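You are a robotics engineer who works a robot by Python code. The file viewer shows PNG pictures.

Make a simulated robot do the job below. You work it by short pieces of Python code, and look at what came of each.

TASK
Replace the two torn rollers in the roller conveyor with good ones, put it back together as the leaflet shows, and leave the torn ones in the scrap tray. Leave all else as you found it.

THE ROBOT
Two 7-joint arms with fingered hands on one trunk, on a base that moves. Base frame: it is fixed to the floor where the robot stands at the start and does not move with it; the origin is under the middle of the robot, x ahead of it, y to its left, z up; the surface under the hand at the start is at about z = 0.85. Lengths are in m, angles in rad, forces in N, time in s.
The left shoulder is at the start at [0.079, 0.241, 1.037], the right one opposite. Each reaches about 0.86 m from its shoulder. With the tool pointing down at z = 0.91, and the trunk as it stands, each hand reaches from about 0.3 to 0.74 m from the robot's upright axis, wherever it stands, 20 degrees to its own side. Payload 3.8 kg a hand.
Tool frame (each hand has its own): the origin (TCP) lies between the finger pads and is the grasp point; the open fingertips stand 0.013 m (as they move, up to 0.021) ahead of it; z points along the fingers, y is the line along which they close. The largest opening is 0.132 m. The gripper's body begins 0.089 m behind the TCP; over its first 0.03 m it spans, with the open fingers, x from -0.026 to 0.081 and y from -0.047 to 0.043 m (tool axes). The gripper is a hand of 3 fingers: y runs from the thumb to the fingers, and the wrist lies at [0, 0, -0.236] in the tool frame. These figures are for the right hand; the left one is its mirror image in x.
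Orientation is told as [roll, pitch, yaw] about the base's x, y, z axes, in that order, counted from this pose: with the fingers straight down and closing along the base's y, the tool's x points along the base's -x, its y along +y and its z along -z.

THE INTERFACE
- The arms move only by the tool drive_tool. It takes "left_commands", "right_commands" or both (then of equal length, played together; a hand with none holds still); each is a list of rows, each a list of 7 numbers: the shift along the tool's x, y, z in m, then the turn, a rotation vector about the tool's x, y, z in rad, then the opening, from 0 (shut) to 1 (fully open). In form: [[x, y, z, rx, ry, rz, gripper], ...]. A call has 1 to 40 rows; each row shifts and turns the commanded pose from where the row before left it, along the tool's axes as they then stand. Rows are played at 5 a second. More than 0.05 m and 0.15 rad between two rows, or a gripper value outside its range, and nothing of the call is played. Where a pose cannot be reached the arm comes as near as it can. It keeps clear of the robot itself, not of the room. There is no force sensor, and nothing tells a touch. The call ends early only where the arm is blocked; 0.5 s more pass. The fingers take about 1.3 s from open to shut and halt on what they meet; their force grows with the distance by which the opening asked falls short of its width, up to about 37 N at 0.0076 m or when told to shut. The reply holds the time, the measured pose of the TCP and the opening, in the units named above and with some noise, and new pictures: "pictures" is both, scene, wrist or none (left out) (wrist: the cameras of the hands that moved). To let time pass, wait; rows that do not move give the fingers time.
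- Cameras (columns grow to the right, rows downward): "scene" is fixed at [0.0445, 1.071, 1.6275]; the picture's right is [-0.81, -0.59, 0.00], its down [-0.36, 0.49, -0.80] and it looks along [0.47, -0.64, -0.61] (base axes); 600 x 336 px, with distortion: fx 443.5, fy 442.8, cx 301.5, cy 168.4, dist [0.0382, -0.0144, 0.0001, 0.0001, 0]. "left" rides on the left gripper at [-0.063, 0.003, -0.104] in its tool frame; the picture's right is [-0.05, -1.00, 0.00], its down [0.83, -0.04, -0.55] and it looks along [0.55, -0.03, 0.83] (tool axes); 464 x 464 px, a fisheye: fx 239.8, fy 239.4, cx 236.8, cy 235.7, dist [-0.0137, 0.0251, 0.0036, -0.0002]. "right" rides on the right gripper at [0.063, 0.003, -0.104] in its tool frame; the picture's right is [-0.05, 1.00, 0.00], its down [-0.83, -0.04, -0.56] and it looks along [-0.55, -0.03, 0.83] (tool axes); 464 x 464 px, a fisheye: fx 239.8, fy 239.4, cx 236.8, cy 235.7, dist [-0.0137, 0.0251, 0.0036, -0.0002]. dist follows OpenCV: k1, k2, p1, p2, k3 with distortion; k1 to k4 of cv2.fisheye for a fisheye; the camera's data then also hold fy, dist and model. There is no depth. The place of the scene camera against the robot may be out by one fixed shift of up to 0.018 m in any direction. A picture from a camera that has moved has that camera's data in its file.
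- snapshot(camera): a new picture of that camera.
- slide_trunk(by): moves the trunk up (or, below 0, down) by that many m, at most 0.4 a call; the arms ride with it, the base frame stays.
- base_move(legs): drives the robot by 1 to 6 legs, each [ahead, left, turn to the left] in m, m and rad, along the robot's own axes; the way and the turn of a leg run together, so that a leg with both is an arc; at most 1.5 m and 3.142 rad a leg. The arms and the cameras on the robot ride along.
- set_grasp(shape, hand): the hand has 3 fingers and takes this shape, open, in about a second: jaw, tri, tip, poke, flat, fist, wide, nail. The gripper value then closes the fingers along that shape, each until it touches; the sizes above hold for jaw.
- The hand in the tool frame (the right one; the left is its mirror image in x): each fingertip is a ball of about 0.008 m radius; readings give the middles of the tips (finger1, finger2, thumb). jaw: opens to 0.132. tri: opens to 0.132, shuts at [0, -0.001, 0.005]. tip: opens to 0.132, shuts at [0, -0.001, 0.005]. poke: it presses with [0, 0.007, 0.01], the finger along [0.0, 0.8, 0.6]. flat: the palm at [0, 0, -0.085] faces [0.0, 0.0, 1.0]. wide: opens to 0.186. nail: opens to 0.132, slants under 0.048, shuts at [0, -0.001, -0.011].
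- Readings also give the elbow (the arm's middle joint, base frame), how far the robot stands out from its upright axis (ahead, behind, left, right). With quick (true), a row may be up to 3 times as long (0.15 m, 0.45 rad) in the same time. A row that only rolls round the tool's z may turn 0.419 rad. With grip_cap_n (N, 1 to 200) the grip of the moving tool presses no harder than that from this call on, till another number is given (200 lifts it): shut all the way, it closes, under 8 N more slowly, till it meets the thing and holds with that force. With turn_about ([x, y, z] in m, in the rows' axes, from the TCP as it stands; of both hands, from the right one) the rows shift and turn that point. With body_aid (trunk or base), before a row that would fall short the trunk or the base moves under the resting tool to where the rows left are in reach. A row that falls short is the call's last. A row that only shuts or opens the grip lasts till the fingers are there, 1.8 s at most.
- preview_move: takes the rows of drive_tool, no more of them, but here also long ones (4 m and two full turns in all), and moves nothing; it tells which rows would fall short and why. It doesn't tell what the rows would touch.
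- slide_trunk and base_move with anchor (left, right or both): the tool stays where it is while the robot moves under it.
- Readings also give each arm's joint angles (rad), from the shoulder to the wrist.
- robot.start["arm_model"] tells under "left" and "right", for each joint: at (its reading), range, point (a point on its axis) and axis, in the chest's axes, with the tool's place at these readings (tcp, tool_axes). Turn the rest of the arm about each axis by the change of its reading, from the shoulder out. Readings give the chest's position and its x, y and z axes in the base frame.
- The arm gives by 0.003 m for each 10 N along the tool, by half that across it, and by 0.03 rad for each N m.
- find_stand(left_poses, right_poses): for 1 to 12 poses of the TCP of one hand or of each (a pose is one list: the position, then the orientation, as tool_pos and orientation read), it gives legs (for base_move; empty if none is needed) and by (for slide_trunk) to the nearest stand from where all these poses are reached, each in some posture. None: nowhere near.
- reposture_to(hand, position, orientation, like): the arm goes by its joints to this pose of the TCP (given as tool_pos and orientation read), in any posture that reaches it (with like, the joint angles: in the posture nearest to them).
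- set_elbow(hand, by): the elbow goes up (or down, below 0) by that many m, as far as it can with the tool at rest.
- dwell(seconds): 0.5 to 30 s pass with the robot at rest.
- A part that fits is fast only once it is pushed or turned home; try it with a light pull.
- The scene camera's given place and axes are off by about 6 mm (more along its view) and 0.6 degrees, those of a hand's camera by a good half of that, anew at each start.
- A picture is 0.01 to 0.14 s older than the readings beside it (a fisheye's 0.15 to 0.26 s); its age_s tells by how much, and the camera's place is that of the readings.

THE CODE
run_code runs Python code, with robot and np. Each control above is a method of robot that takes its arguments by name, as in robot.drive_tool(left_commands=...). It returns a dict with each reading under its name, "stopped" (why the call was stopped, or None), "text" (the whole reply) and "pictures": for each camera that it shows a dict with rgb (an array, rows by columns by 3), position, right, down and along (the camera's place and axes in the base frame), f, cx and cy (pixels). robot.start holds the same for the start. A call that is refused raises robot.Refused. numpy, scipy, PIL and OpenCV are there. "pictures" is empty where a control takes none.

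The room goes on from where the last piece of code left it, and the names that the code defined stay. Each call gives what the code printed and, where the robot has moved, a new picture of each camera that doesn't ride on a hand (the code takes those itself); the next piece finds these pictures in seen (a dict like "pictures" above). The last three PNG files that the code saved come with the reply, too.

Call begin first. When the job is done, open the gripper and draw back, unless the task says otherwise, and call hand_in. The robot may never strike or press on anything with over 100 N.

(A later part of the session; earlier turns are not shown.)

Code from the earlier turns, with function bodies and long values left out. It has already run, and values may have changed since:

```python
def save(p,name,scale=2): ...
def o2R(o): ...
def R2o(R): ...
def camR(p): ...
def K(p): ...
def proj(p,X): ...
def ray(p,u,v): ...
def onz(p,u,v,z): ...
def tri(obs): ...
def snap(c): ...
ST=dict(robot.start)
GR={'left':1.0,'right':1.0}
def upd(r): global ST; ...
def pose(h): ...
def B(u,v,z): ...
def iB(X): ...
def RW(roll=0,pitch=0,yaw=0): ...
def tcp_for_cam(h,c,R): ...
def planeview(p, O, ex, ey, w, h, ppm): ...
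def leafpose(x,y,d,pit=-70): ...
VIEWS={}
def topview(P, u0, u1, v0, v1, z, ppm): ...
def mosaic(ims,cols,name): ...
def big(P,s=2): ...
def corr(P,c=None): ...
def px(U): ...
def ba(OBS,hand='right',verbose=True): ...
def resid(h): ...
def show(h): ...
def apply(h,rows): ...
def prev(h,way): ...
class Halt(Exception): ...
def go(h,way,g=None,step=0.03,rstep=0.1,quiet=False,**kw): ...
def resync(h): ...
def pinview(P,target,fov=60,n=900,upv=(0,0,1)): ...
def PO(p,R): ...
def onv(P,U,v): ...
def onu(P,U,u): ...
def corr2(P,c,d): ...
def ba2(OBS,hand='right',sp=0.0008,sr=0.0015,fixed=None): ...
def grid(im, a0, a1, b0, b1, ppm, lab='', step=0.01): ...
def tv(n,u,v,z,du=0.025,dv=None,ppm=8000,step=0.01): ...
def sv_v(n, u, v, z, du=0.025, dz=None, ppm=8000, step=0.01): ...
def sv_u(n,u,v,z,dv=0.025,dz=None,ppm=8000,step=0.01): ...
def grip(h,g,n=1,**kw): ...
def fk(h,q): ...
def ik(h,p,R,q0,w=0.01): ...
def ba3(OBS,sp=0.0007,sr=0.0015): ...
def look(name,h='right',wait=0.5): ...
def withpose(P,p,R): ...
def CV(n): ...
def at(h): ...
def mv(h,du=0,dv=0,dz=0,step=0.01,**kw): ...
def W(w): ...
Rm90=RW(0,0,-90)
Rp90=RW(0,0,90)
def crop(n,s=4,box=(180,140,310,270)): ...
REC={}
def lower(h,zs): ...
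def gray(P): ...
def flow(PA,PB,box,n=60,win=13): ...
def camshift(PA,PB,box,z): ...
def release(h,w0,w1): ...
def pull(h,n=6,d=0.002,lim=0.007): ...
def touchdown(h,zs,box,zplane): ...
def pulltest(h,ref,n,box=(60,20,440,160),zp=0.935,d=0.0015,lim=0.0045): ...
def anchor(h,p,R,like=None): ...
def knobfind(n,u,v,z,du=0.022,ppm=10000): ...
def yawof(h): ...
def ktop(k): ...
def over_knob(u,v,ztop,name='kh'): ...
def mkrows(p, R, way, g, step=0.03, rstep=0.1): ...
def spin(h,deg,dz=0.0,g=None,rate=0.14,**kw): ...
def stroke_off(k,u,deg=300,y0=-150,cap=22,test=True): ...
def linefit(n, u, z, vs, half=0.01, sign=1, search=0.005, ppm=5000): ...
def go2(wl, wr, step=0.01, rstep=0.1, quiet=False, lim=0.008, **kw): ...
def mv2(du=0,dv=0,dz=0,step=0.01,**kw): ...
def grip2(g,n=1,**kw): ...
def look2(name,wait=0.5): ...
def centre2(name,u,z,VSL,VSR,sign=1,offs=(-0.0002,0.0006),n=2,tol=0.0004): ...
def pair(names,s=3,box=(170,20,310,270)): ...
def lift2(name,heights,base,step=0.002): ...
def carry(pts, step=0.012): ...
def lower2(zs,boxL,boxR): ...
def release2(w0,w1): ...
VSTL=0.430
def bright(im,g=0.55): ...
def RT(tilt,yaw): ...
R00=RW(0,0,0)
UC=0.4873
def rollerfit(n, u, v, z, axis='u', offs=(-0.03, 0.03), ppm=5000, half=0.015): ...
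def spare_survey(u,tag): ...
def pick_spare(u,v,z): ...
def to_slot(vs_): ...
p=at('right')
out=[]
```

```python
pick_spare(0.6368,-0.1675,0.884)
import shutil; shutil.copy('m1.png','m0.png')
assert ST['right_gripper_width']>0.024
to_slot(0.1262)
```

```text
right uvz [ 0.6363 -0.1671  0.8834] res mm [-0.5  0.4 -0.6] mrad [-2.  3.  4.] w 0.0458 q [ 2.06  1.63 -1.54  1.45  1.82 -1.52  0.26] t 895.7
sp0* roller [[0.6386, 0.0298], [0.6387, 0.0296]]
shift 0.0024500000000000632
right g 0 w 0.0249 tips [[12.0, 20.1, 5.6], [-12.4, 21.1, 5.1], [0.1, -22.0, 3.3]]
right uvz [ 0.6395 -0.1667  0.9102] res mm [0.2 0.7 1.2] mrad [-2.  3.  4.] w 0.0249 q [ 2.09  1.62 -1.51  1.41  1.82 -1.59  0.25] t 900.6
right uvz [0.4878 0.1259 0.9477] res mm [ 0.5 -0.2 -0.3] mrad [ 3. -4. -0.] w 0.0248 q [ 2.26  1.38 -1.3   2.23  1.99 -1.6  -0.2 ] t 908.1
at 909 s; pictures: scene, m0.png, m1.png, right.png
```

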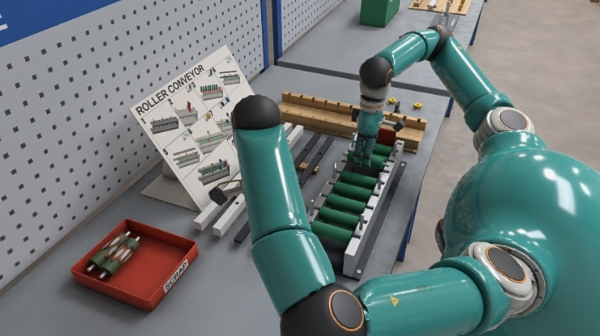

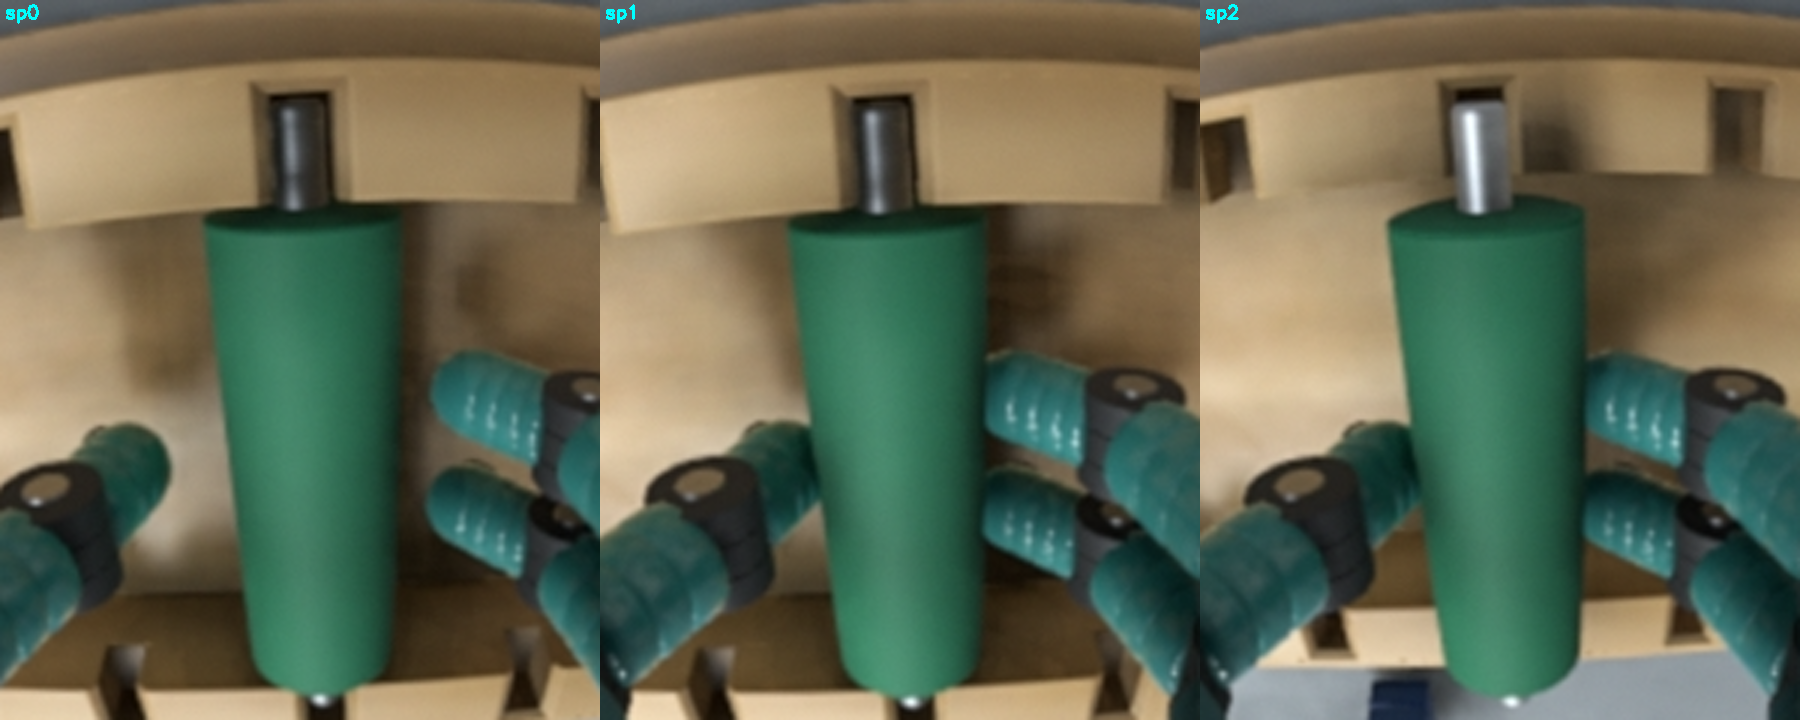

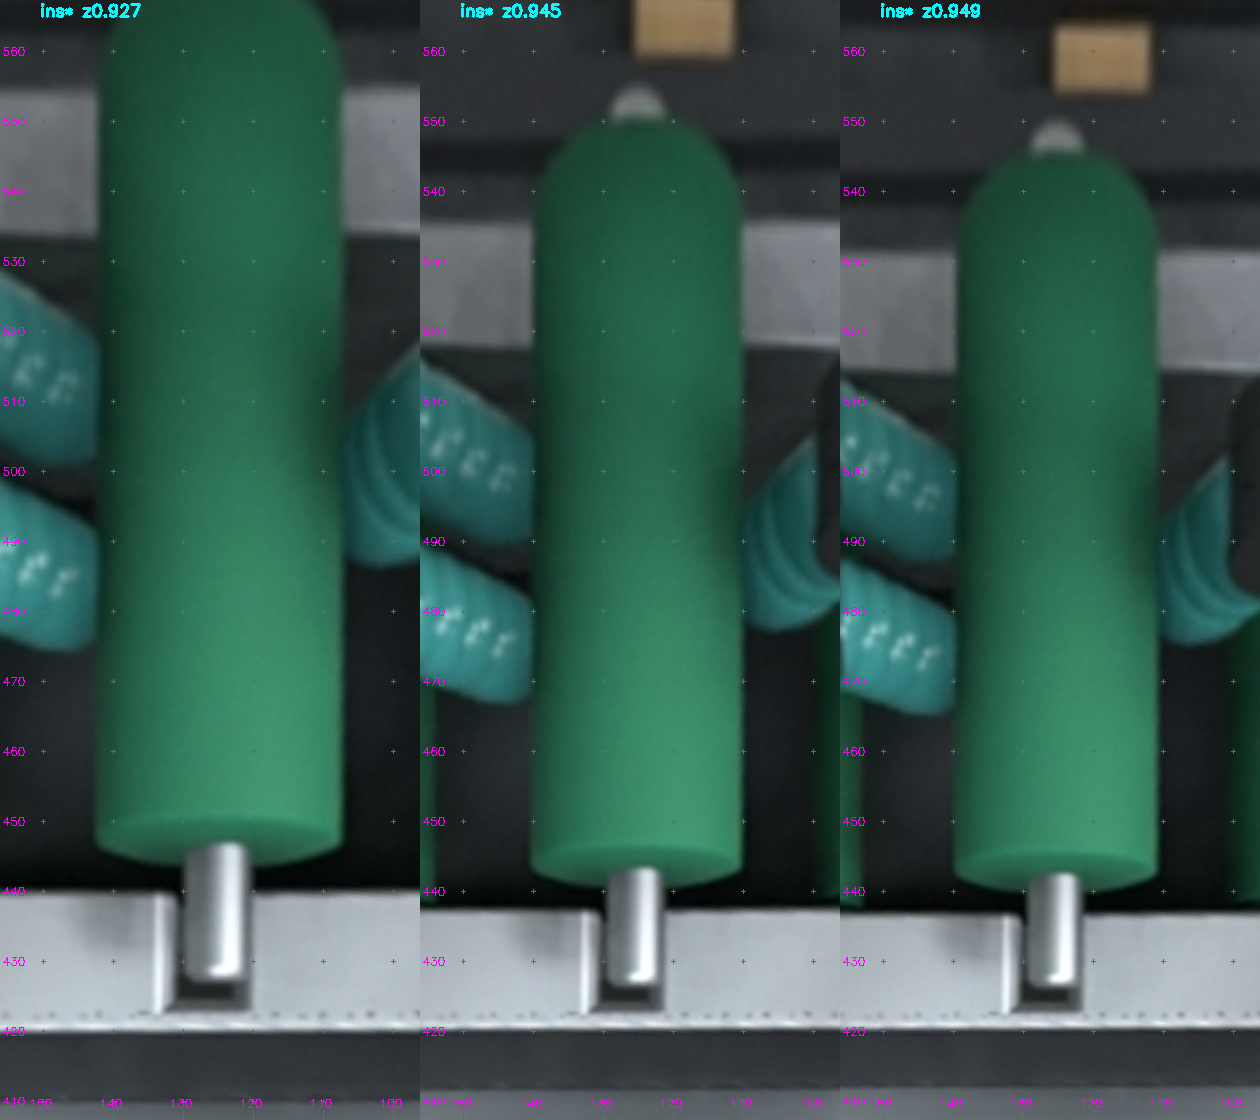

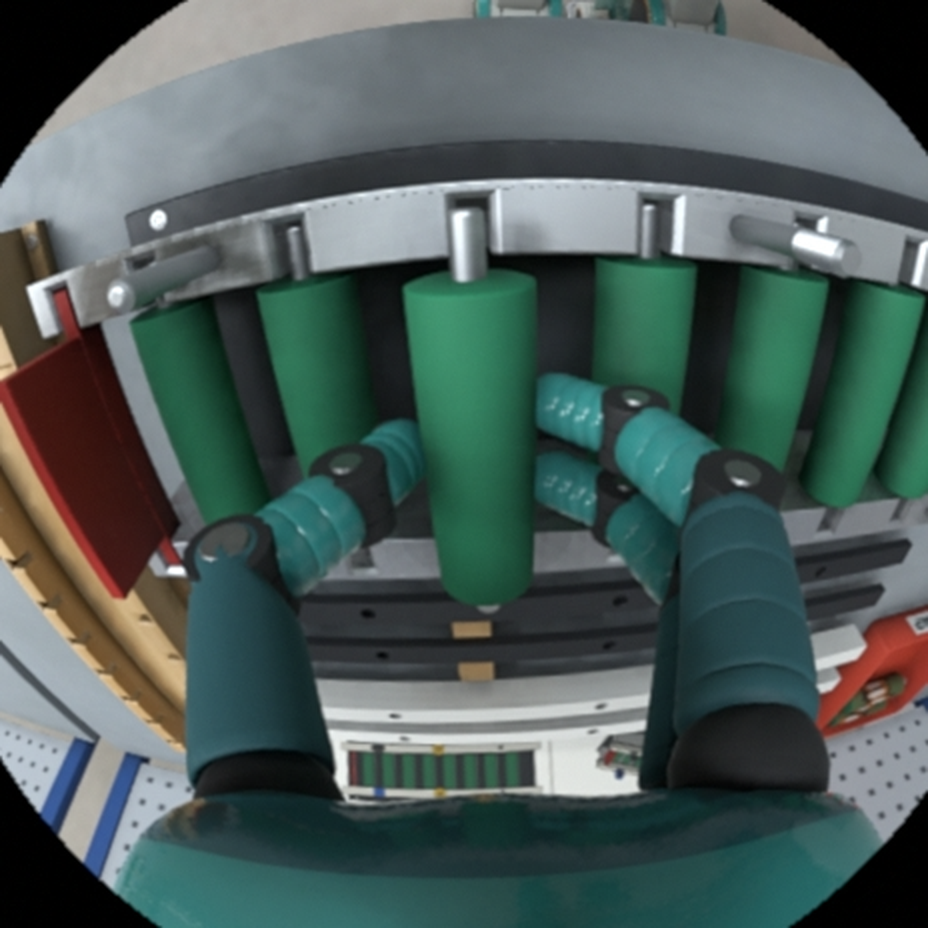

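```python
mv('right',du=-0.0009,dv=0.0018,quiet=True)
p=at('right'); out=[]
go('right',[(B(p[0],p[1],0.938),R00)],step=0.002); look('ins')
mosaic([tv('ins*',UC,0.126,0.927,0.08,0.03,ppm=7000),tv('ins*',UC,0.126,0.939,0.08,0.03,ppm=7000)],2,'m2.png')
for z in (0.930,0.924):
    go('right',[(B(p[0],p[1],z),R00)],step=0.002); look('t'); out.append(crop('t',3,(140,70,340,310)))
    if resid('right')[0][2]>0.0028: print('touch'); break
mosaic(out,3,'m1.png')
```

```text
right uvz [0.4863 0.129  0.9392] res mm [-0.1  1.   1.2] mrad [ 3. -2. -0.] w 0.0248 q [ 2.25  1.37 -1.3   2.25  1.97 -1.58 -0.18] t 910.5
right uvz [0.4861 0.1278 0.93  ] res mm [-0.3 -0.2  0. ] mrad [ 3. -4. -0.] w 0.0248 q [ 2.24  1.37 -1.33  2.26  1.94 -1.55 -0.18] t 912.1
right uvz [0.4867 0.1278 0.9244] res mm [ 0.3 -0.2  0.4] mrad [ 3. -2. -0.] w 0.0249 q [ 2.23  1.37 -1.34  2.26  1.93 -1.55 -0.18] t 913.5
at 914 s; pictures: scene, m2.png, m1.png
```

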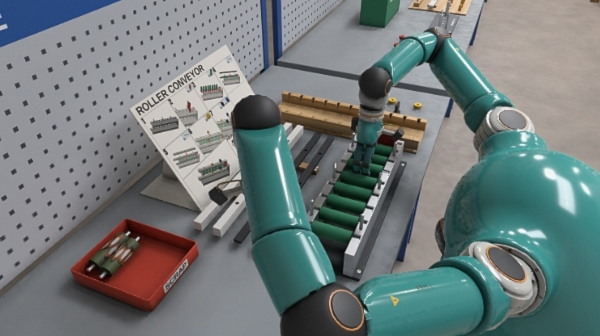

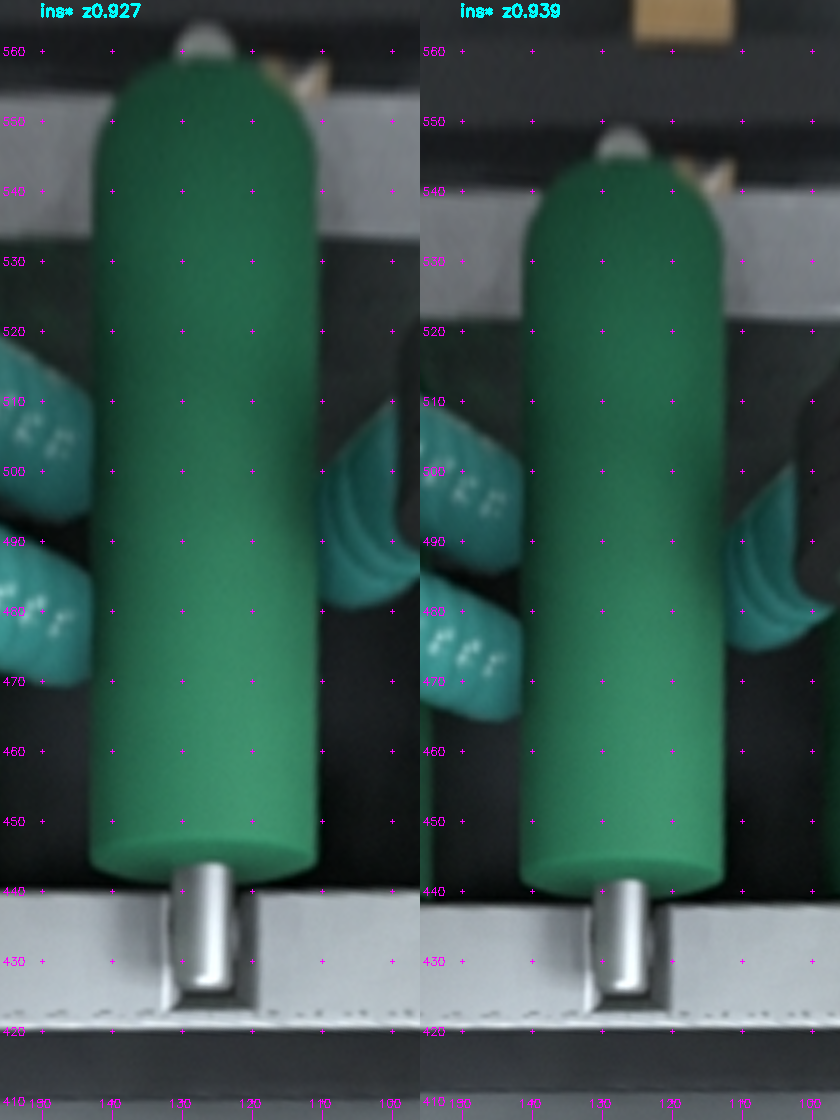

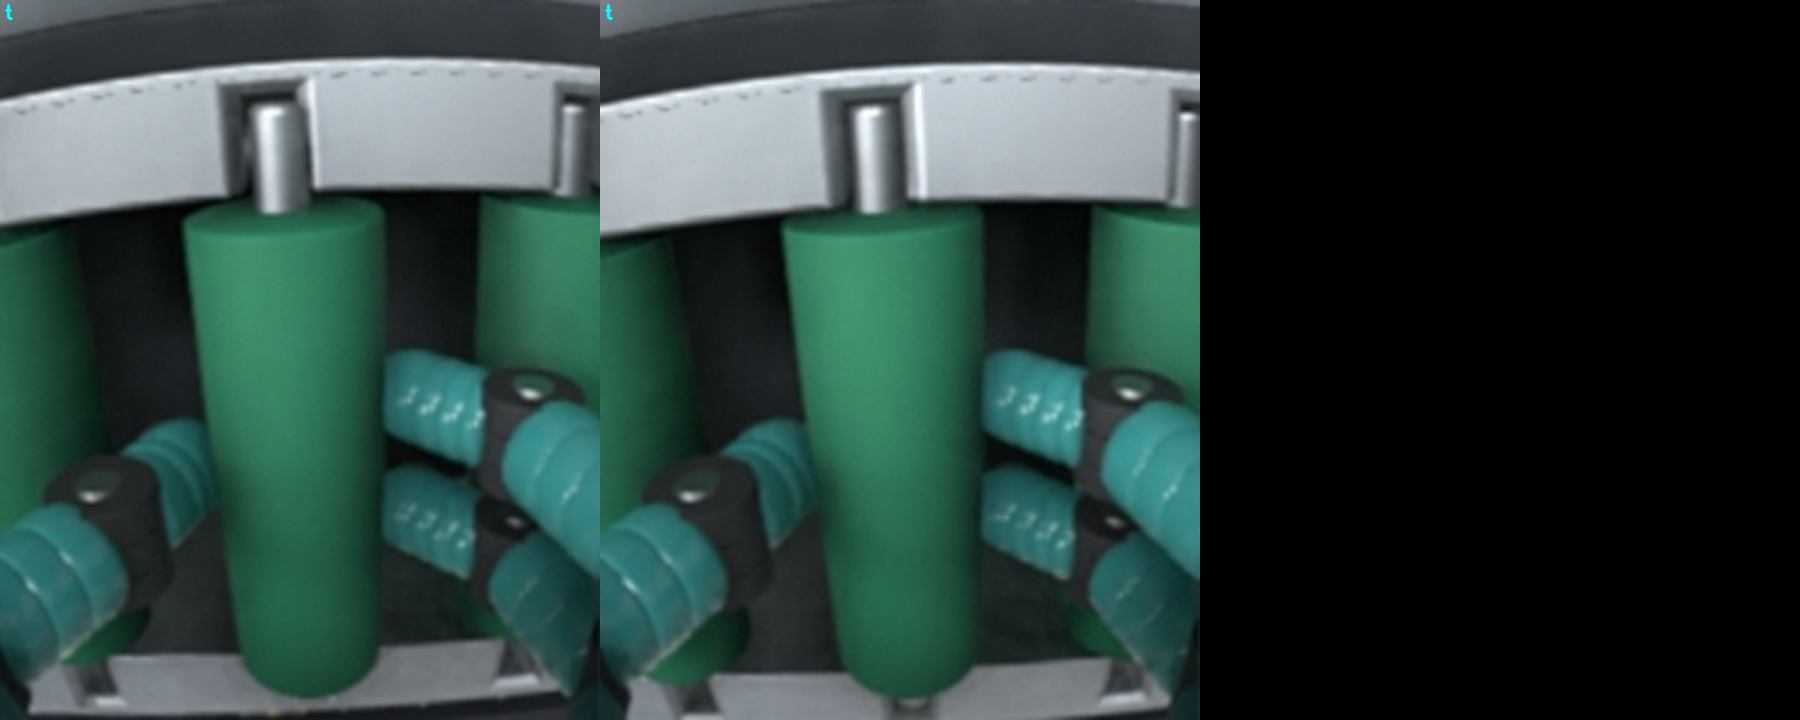

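```python
mv('right',dv=-0.0005,dz=-0.0005,step=0.002,quiet=True)
release('right',0.025,0.0335); look('t0')
mv('right',dz=0.025,step=0.003); mv('right',dz=0.06,step=0.02,quiet=True)
go('right',[(B(0.552,0.126,1.01),R00)],step=0.03); look('bed1b',wait=1)
go('right',[(B(0.552,0.03,1.01),R00)],step=0.03); look('bed0b',wait=1)
go('right',[(B(0.552,0.2,1.06),R00)],step=0.03); look('bedall',wait=1)
mosaic([bright(tv(n,0.487,v_,0.927,0.08,0.07,ppm=6000),0.8) for n,v_ in [('bed1b*',0.126),('bed0b*',0.02)]],2,'bed.png')
mosaic([bright(tv('bedall*',0.487,0.2,0.927,0.08,0.25,ppm=3500,step=0.05),0.8)],1,'all.png')
```

```text
w 0.0341
right uvz [0.4856 0.1282 0.9495] res mm [-0.8  0.7  1. ] mrad [ 5. -4. -3.] w 0.034 q [ 2.27  1.38 -1.3   2.23  1.99 -1.59 -0.19] t 918.8
right uvz [0.5519 0.1241 1.0085] res mm [-0.1 -1.9 -1.5] mrad [ 4. -1. -1.] w 0.034 q [ 2.31  1.28 -1.26  1.9   2.01 -1.76 -0.38] t 921.0
right uvz [0.551  0.031  1.0108] res mm [-1.   1.   0.8] mrad [ 7. -3.  1.] w 0.034 q [ 2.27  1.52 -1.26  1.92  2.   -1.8  -0.61] t 923.2
right uvz [0.5545 0.1994 1.0606] res mm [ 2.5 -0.6  0.6] mrad [ 2. -2. -1.] w 0.034 q [ 2.46  1.05 -1.27  1.7   2.07 -1.82 -0.28] t 925.9
at 927 s; pictures: scene, bed.png, all.png
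```

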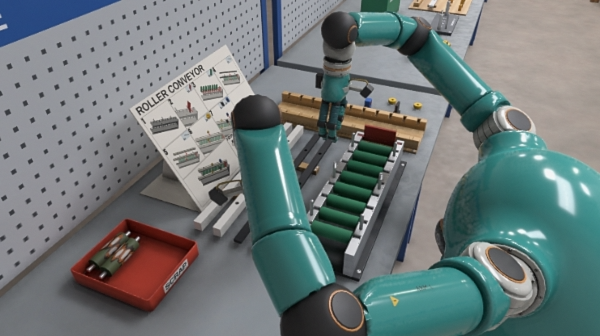

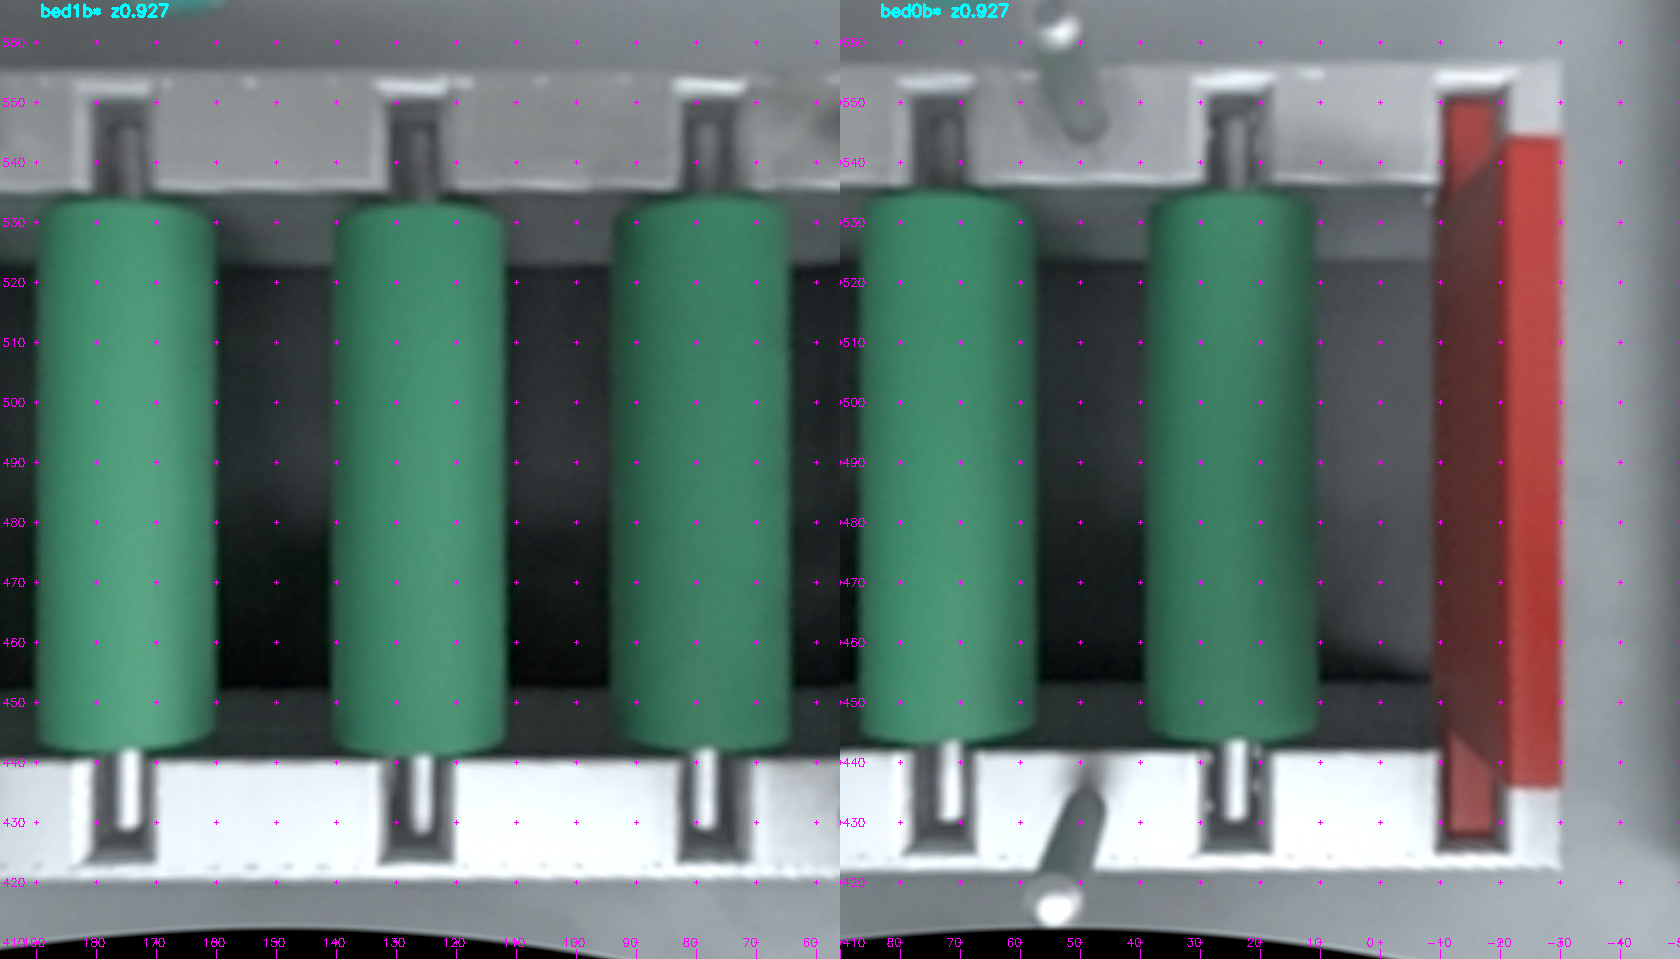

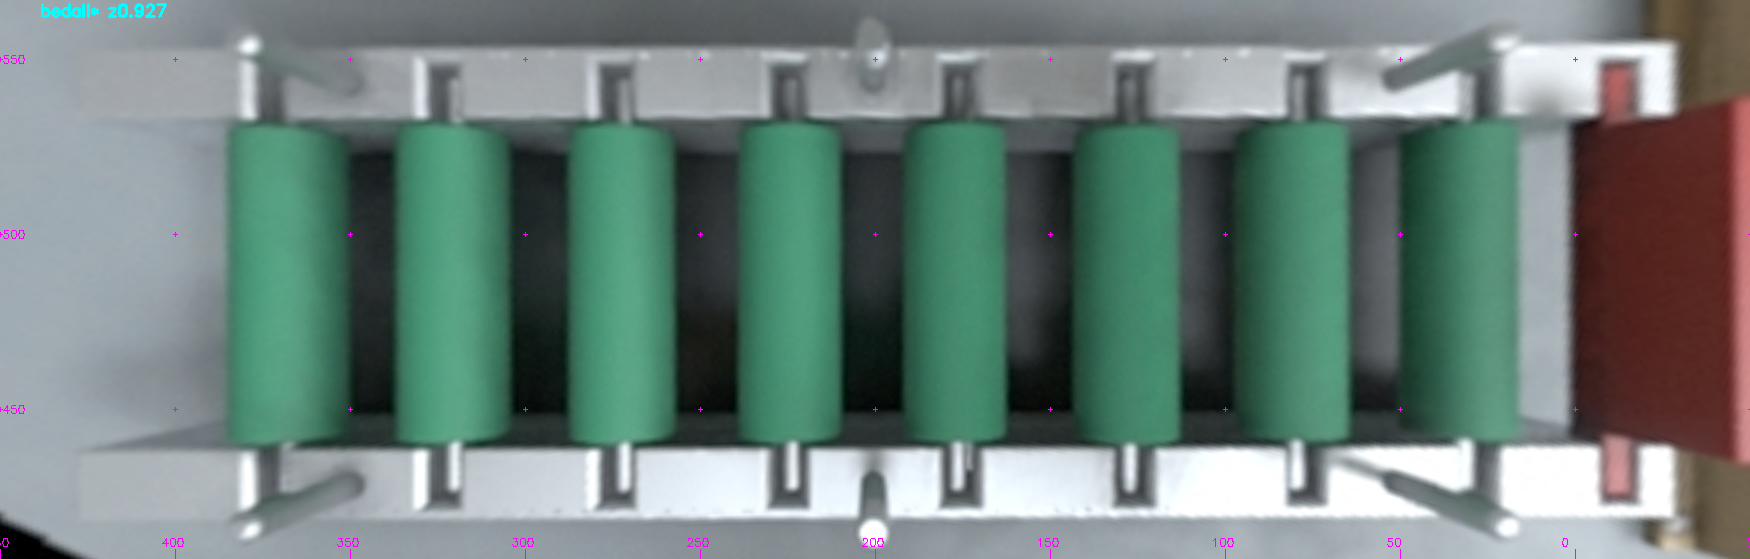

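```python
GR['left']=GR['right']=W(0.029)
go2([(B(0.60,0.50,1.04),RW(0,0,-30)),(B(0.635,VSTL,1.02),Rm90)],[(B(0.60,0.05,1.04),RW(0,0,45)),(B(0.635,-0.031,1.02),Rp90)],step=0.03,rstep=0.13)
anchor('left',B(0.637,VSTL,1.0),Rm90); anchor('right',B(0.638,-0.031,1.0),Rp90)
def over_park(k,RL,RR,dz):
    go2([(B(*REC[k]['parkL'])+[0,0,dz],RL)],[(B(*REC[k]['parkR'])+[0,0,dz],RR)],step=0.015); look2('c',1.0)
over_park('stripN',Rm90,Rp90,0.04)
def cmpviews(a,b,u,v,z,du=0.025,dv=0.07,ppm=6000,g=0.55):
    return [bright(tv(n+'*',u,v,z,du,dv,ppm=ppm),g) for n in (a,b)]
mosaic(cmpviews('stripN_leftL','cL',0.64,0.39,0.8735)+cmpviews('stripN_leftR','cR',0.64,0.01,0.8735),2,'m1.png')
```

```text
left uvz [0.6345 0.4307 1.0195] res mm [-0.5  0.7 -0.5] mrad [ 6.  6. -6.] w 0.028 q [ 2.3   1.03 -1.25  1.5  -1.26  1.84 -2.11] t 931.3
right uvz [ 0.634  -0.0313  1.02  ] res mm [-1.  -0.3  0. ] mrad [ 0.  3. -2.] w 0.0286 q [ 2.18  1.42 -1.22  1.5   1.84 -1.9  -2.51] t 931.3
left uvz [0.6375 0.4296 1.0003] res mm [ 0.5 -0.4  0.3] mrad [-2. -1.  1.] w 0.028 q [ 2.25  1.03 -1.22  1.53 -1.29  1.82 -2.09] t 932.1
right uvz [ 0.6385 -0.0311  1.0008] res mm [ 0.5 -0.1  0.8] mrad [-1.  4.  5.] w 0.0286 q [ 2.14  1.43 -1.22  1.52  1.82 -1.86 -2.51] t 932.8
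left uvz [0.6393 0.4314 0.9139] res mm [-0.6  1.4 -0.9] mrad [-2.  1. -1.] w 0.028 q [ 2.09  1.04 -1.26  1.63 -1.39  1.67 -2.06] t 934.5
right uvz [ 0.6406 -0.0316  0.9149] res mm [-0.5 -0.6  0.1] mrad [1. 4. 5.] w 0.0286 q [ 2.    1.45 -1.28  1.63  1.78 -1.66 -2.49] t 934.5
at 935 s; pictures: scene, m1.png
```

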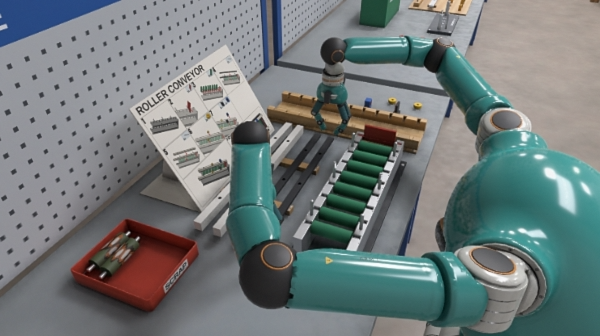

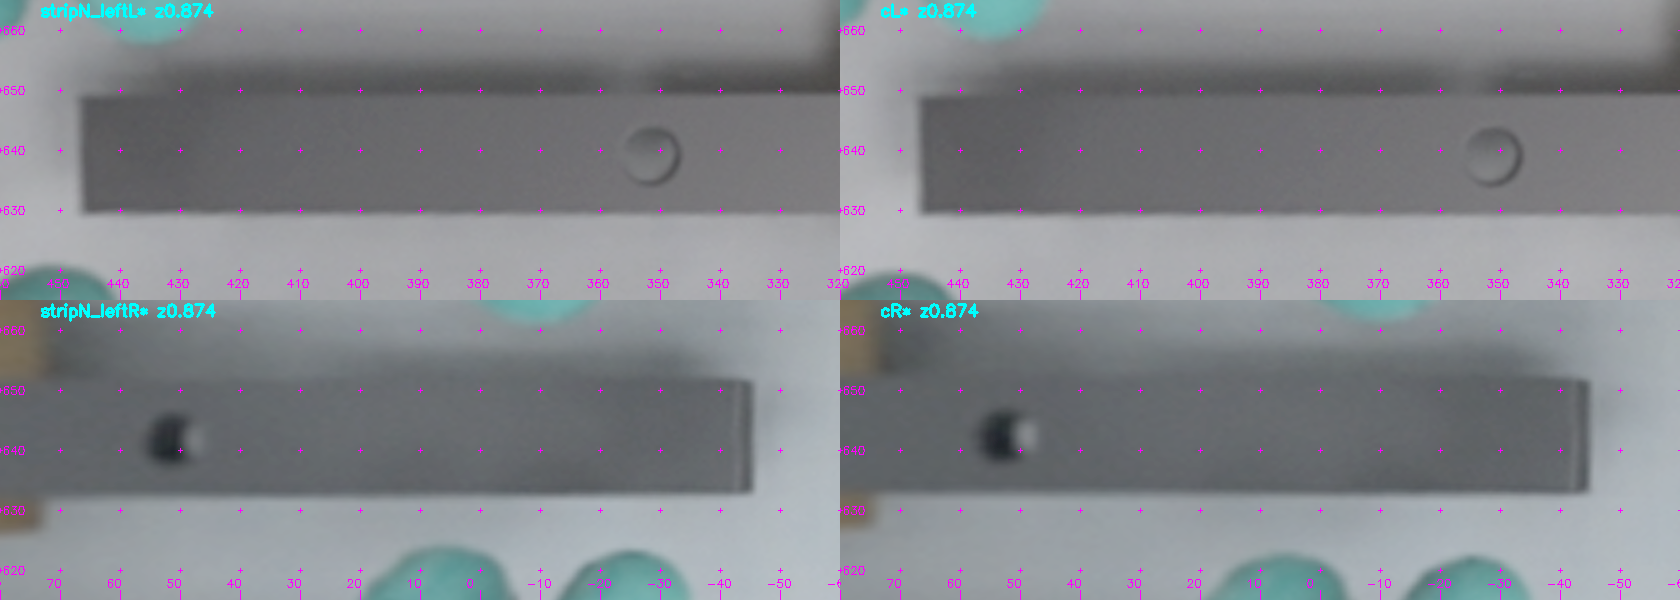

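```python
import inspect
k='stripN'
go2([(B(*REC[k]['parkL'])+[0,0,-0.0005],None)],[(B(*REC[k]['parkR'])+[0,0,-0.0005],None)],step=0.008)
look2('c',1.0)
mosaic(pair(['stripN_rel','c'],3,(150,20,330,300)),4,'a.png')
```

```text
left uvz [0.6397 0.4293 0.8741] res mm [-0.2 -0.7 -0.2] mrad [-2. -1. -1.] w 0.028 q [ 2.02  1.03 -1.28  1.67 -1.44  1.61 -2.05] t 937.0
right uvz [ 0.641  -0.0308  0.8749] res mm [-0.1  0.2  0.6] mrad [1. 2. 5.] w 0.0286 q [ 1.92  1.45 -1.29  1.66  1.74 -1.57 -2.48] t 937.0
at 938 s; pictures: scene
```

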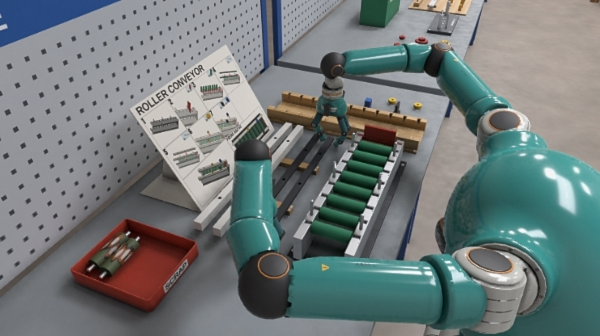

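```python
import os,glob
print(os.getcwd(), sorted(glob.glob('*.png'),key=os.path.getmtime)[-5:], sorted(glob.glob('/tmp/*.png'),key=os.path.getmtime)[-5:])
mosaic(pair(['stripN_rel','c'],3,(150,20,330,300)),4,'/tmp/cmp1.png')
```

```text
/workdir/runs/start0 ['m2.png', 'bed.png', 'all.png', 'm1.png', 'a.png'] []
at 938 s; pictures: none, as the robot has not moved
```

View /workdir/runs/start0/a.png

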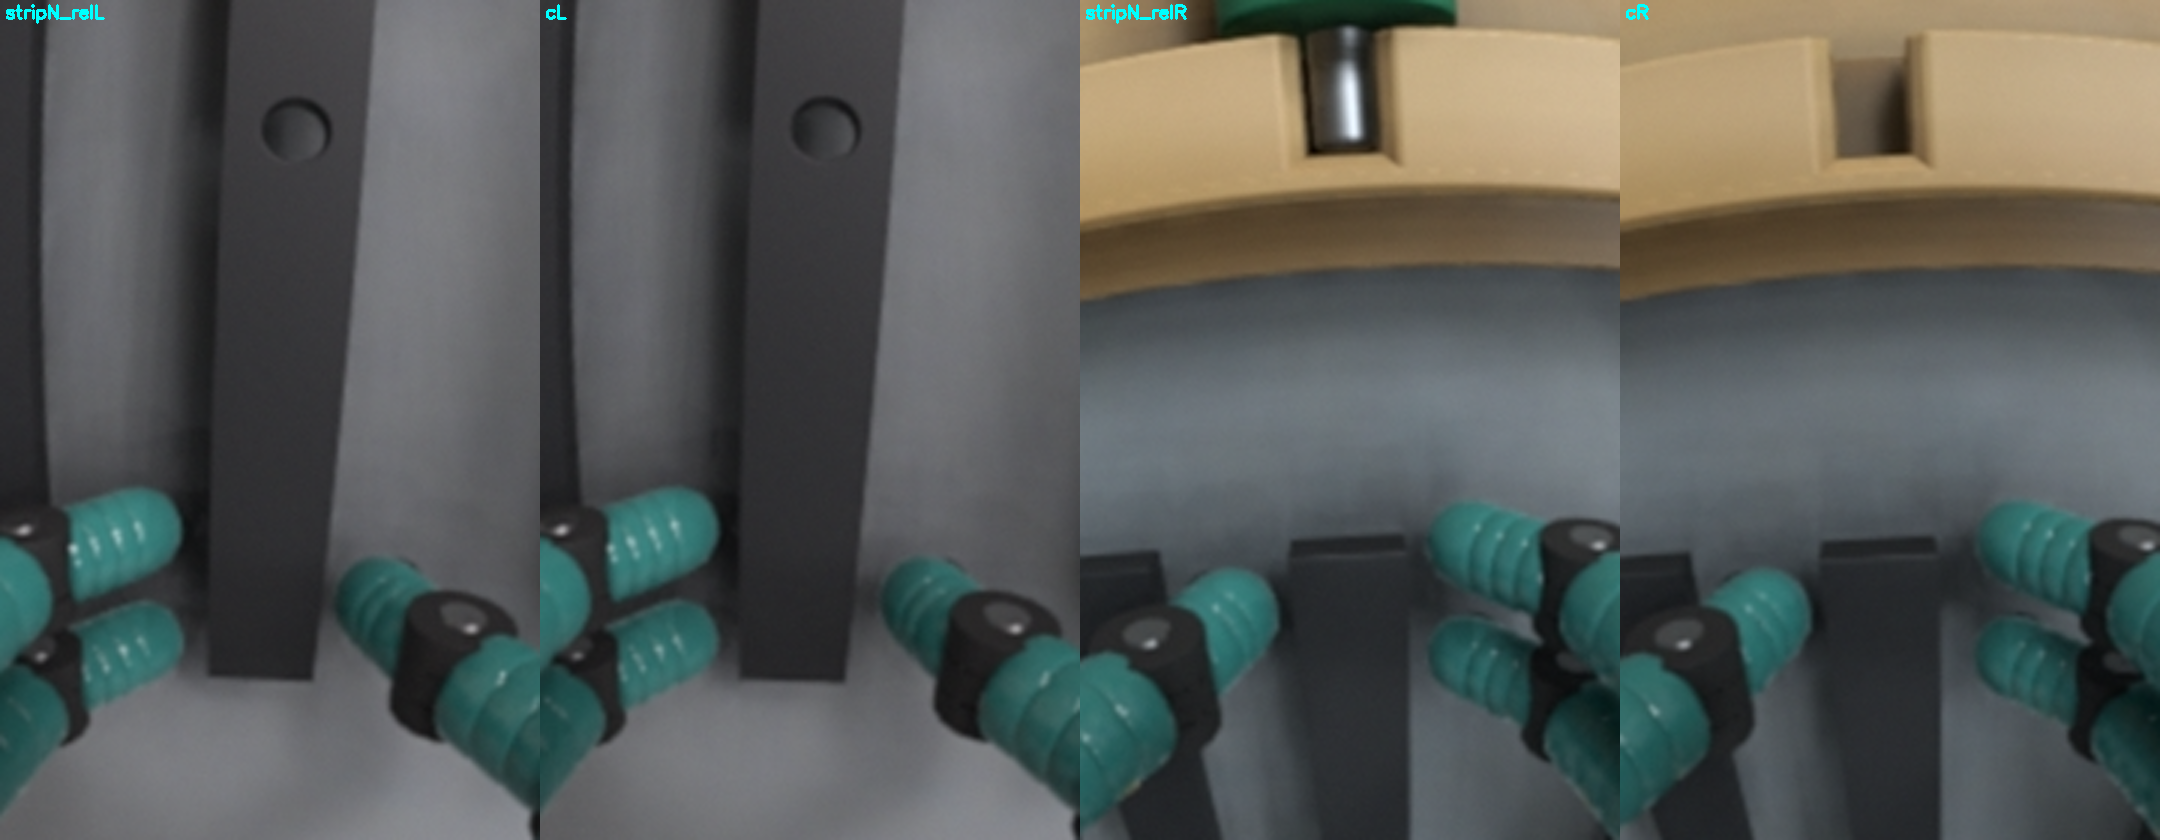

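```python
grip2(0,grip_cap_n=10)
look2('g',0.6)
mv2(dz=0.012,step=0.004)
look2('g2',0.6)
mosaic(pair(['stripN_closed','g','g2'],2,(160,20,320,290)),6,'m1.png')
```

```text
left w 0.0163 tips [[-12.3, 16.7, 4.5], [12.1, 16.0, 4.9], [0.0, -16.3, 4.6]]
right w 0.0149 tips [[11.5, 16.1, 5.2], [-11.1, 16.3, 5.3], [0.0, -17.1, 3.0]]
left uvz [0.6408 0.43   0.8861] res mm [ 0.9  0.  -0.2] mrad [-2. -1. -1.] w 0.0163 q [ 2.04  1.04 -1.27  1.66 -1.43  1.63 -2.05] t 940.8
right uvz [ 0.6406 -0.0308  0.8869] res mm [-0.5  0.2  0.6] mrad [1. 4. 5.] w 0.0146 q [ 1.94  1.45 -1.28  1.66  1.75 -1.6  -2.48] t 940.8
at 941 s; pictures: scene, m1.png
```

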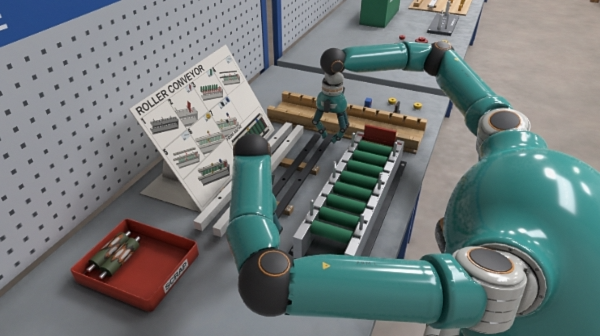

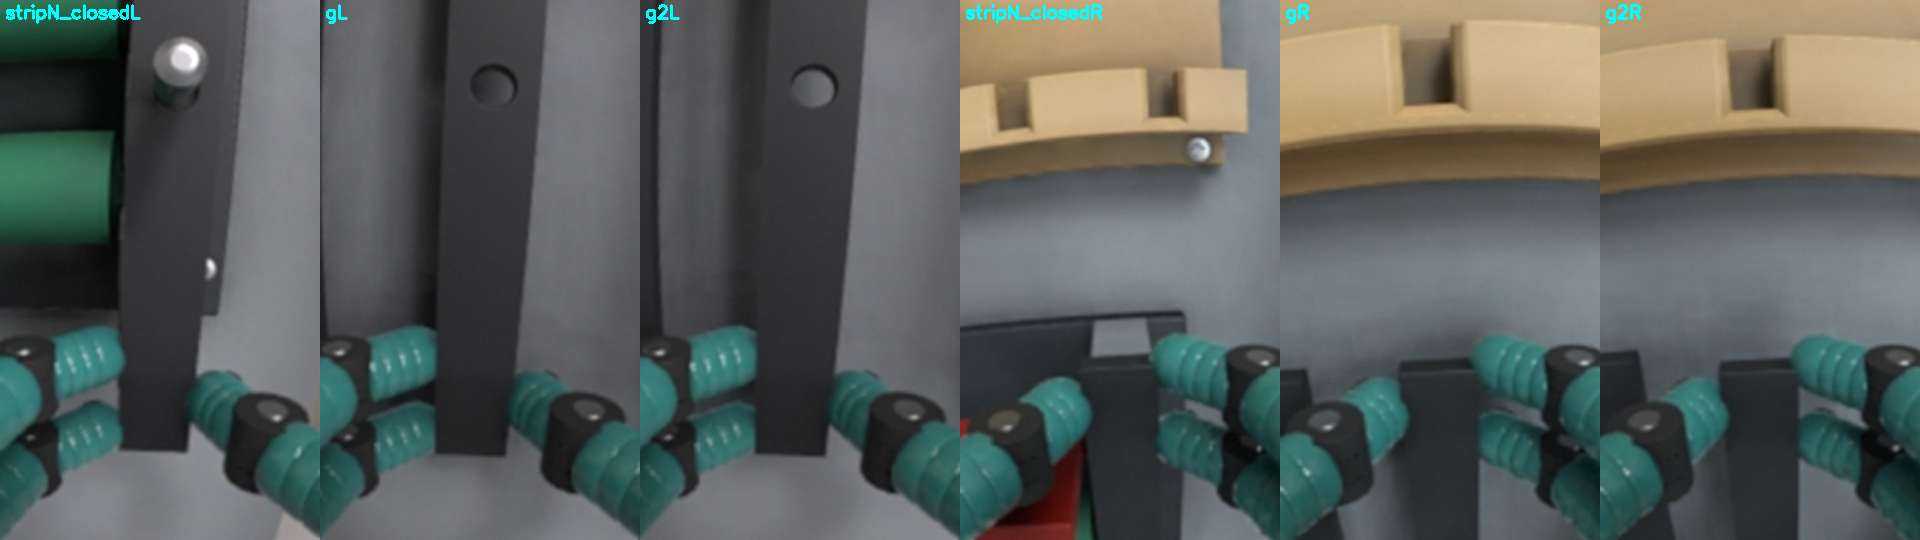

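```python
carry([(0.6405,0.96),(0.62,1.005),(0.4299,1.005)],step=0.012)
k='stripN'
lift2('n',[56],REC[k],step=0.004)
mosaic(pair(['stripN_up56','n56'],3,(160,20,320,290)),4,'m1.png')
```

```text
left uvz [0.4287 0.431  1.0058] res mm [-0.6  1.   0.8] mrad [-2. -3. -1.] w 0.0169 q [ 2.33  1.27 -1.08  2.28 -0.96  1.71 -1.52] t 948.4
right uvz [ 0.4305 -0.0298  1.0039] res mm [-0.   1.2 -1.1] mrad [1. 2. 5.] w 0.0146 q [ 2.17  1.95 -1.08  2.28  2.15 -1.81 -2.22] t 948.4
56 [array([-0.2,  0.5, -0.4]), array([ 0.4, -0.9,  1.5])] [0.0169, 0.0146]
at 950 s; pictures: scene, m1.png
```

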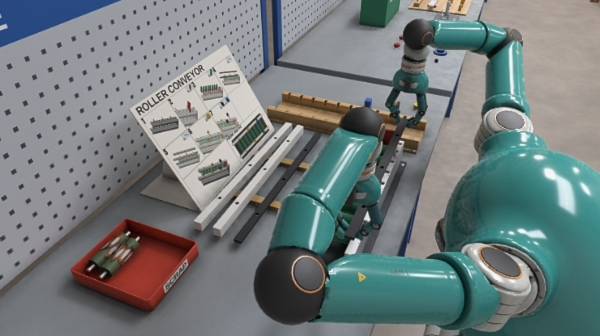

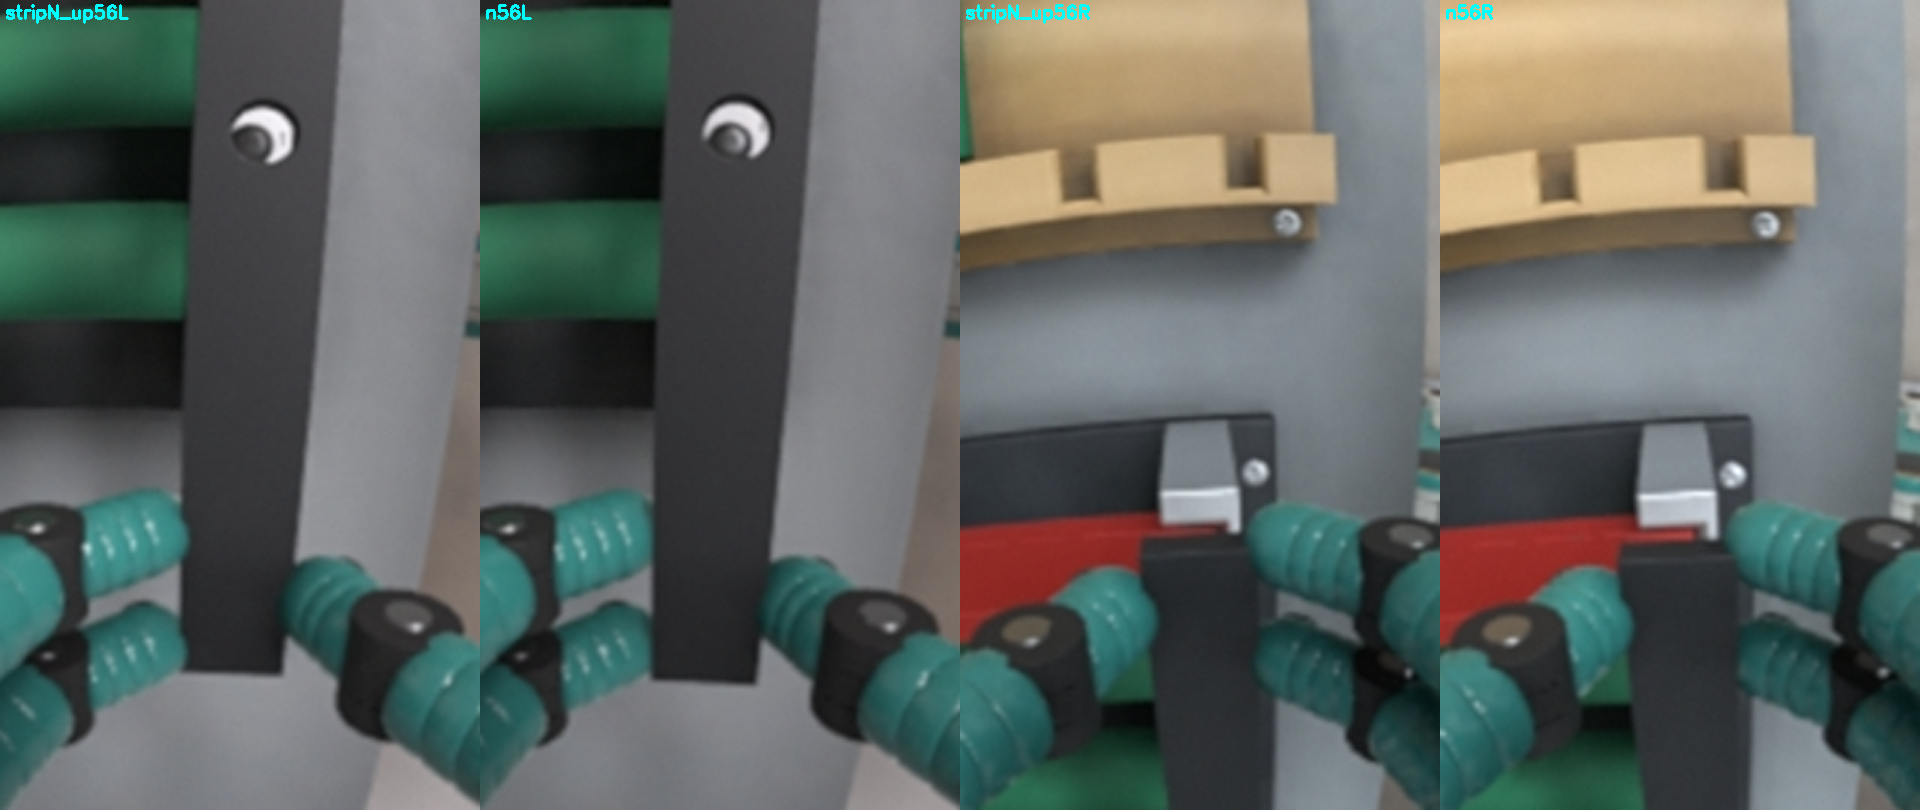

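```python
lift2('n',[50],REC[k],step=0.002)
bx=(215,35,285,105)
ims=[crop(n,5,bx) for n in ['stripN_up56L','stripN_up50L','stripN_up44L','stripN_up36L','n50L']]
bx=(200,165,275,235)
ims+=[bright(crop(n,5,bx)) for n in ['stripN_up56R','stripN_up50R','stripN_up44R','stripN_up36R','n50R']]
mosaic(ims,5,'m1.png')
```

```text
50 [array([-0.3,  1.4,  0.1]), array([0.5, 0. , 0.6])] [0.0169, 0.0146]
at 952 s; pictures: scene, m1.png
```

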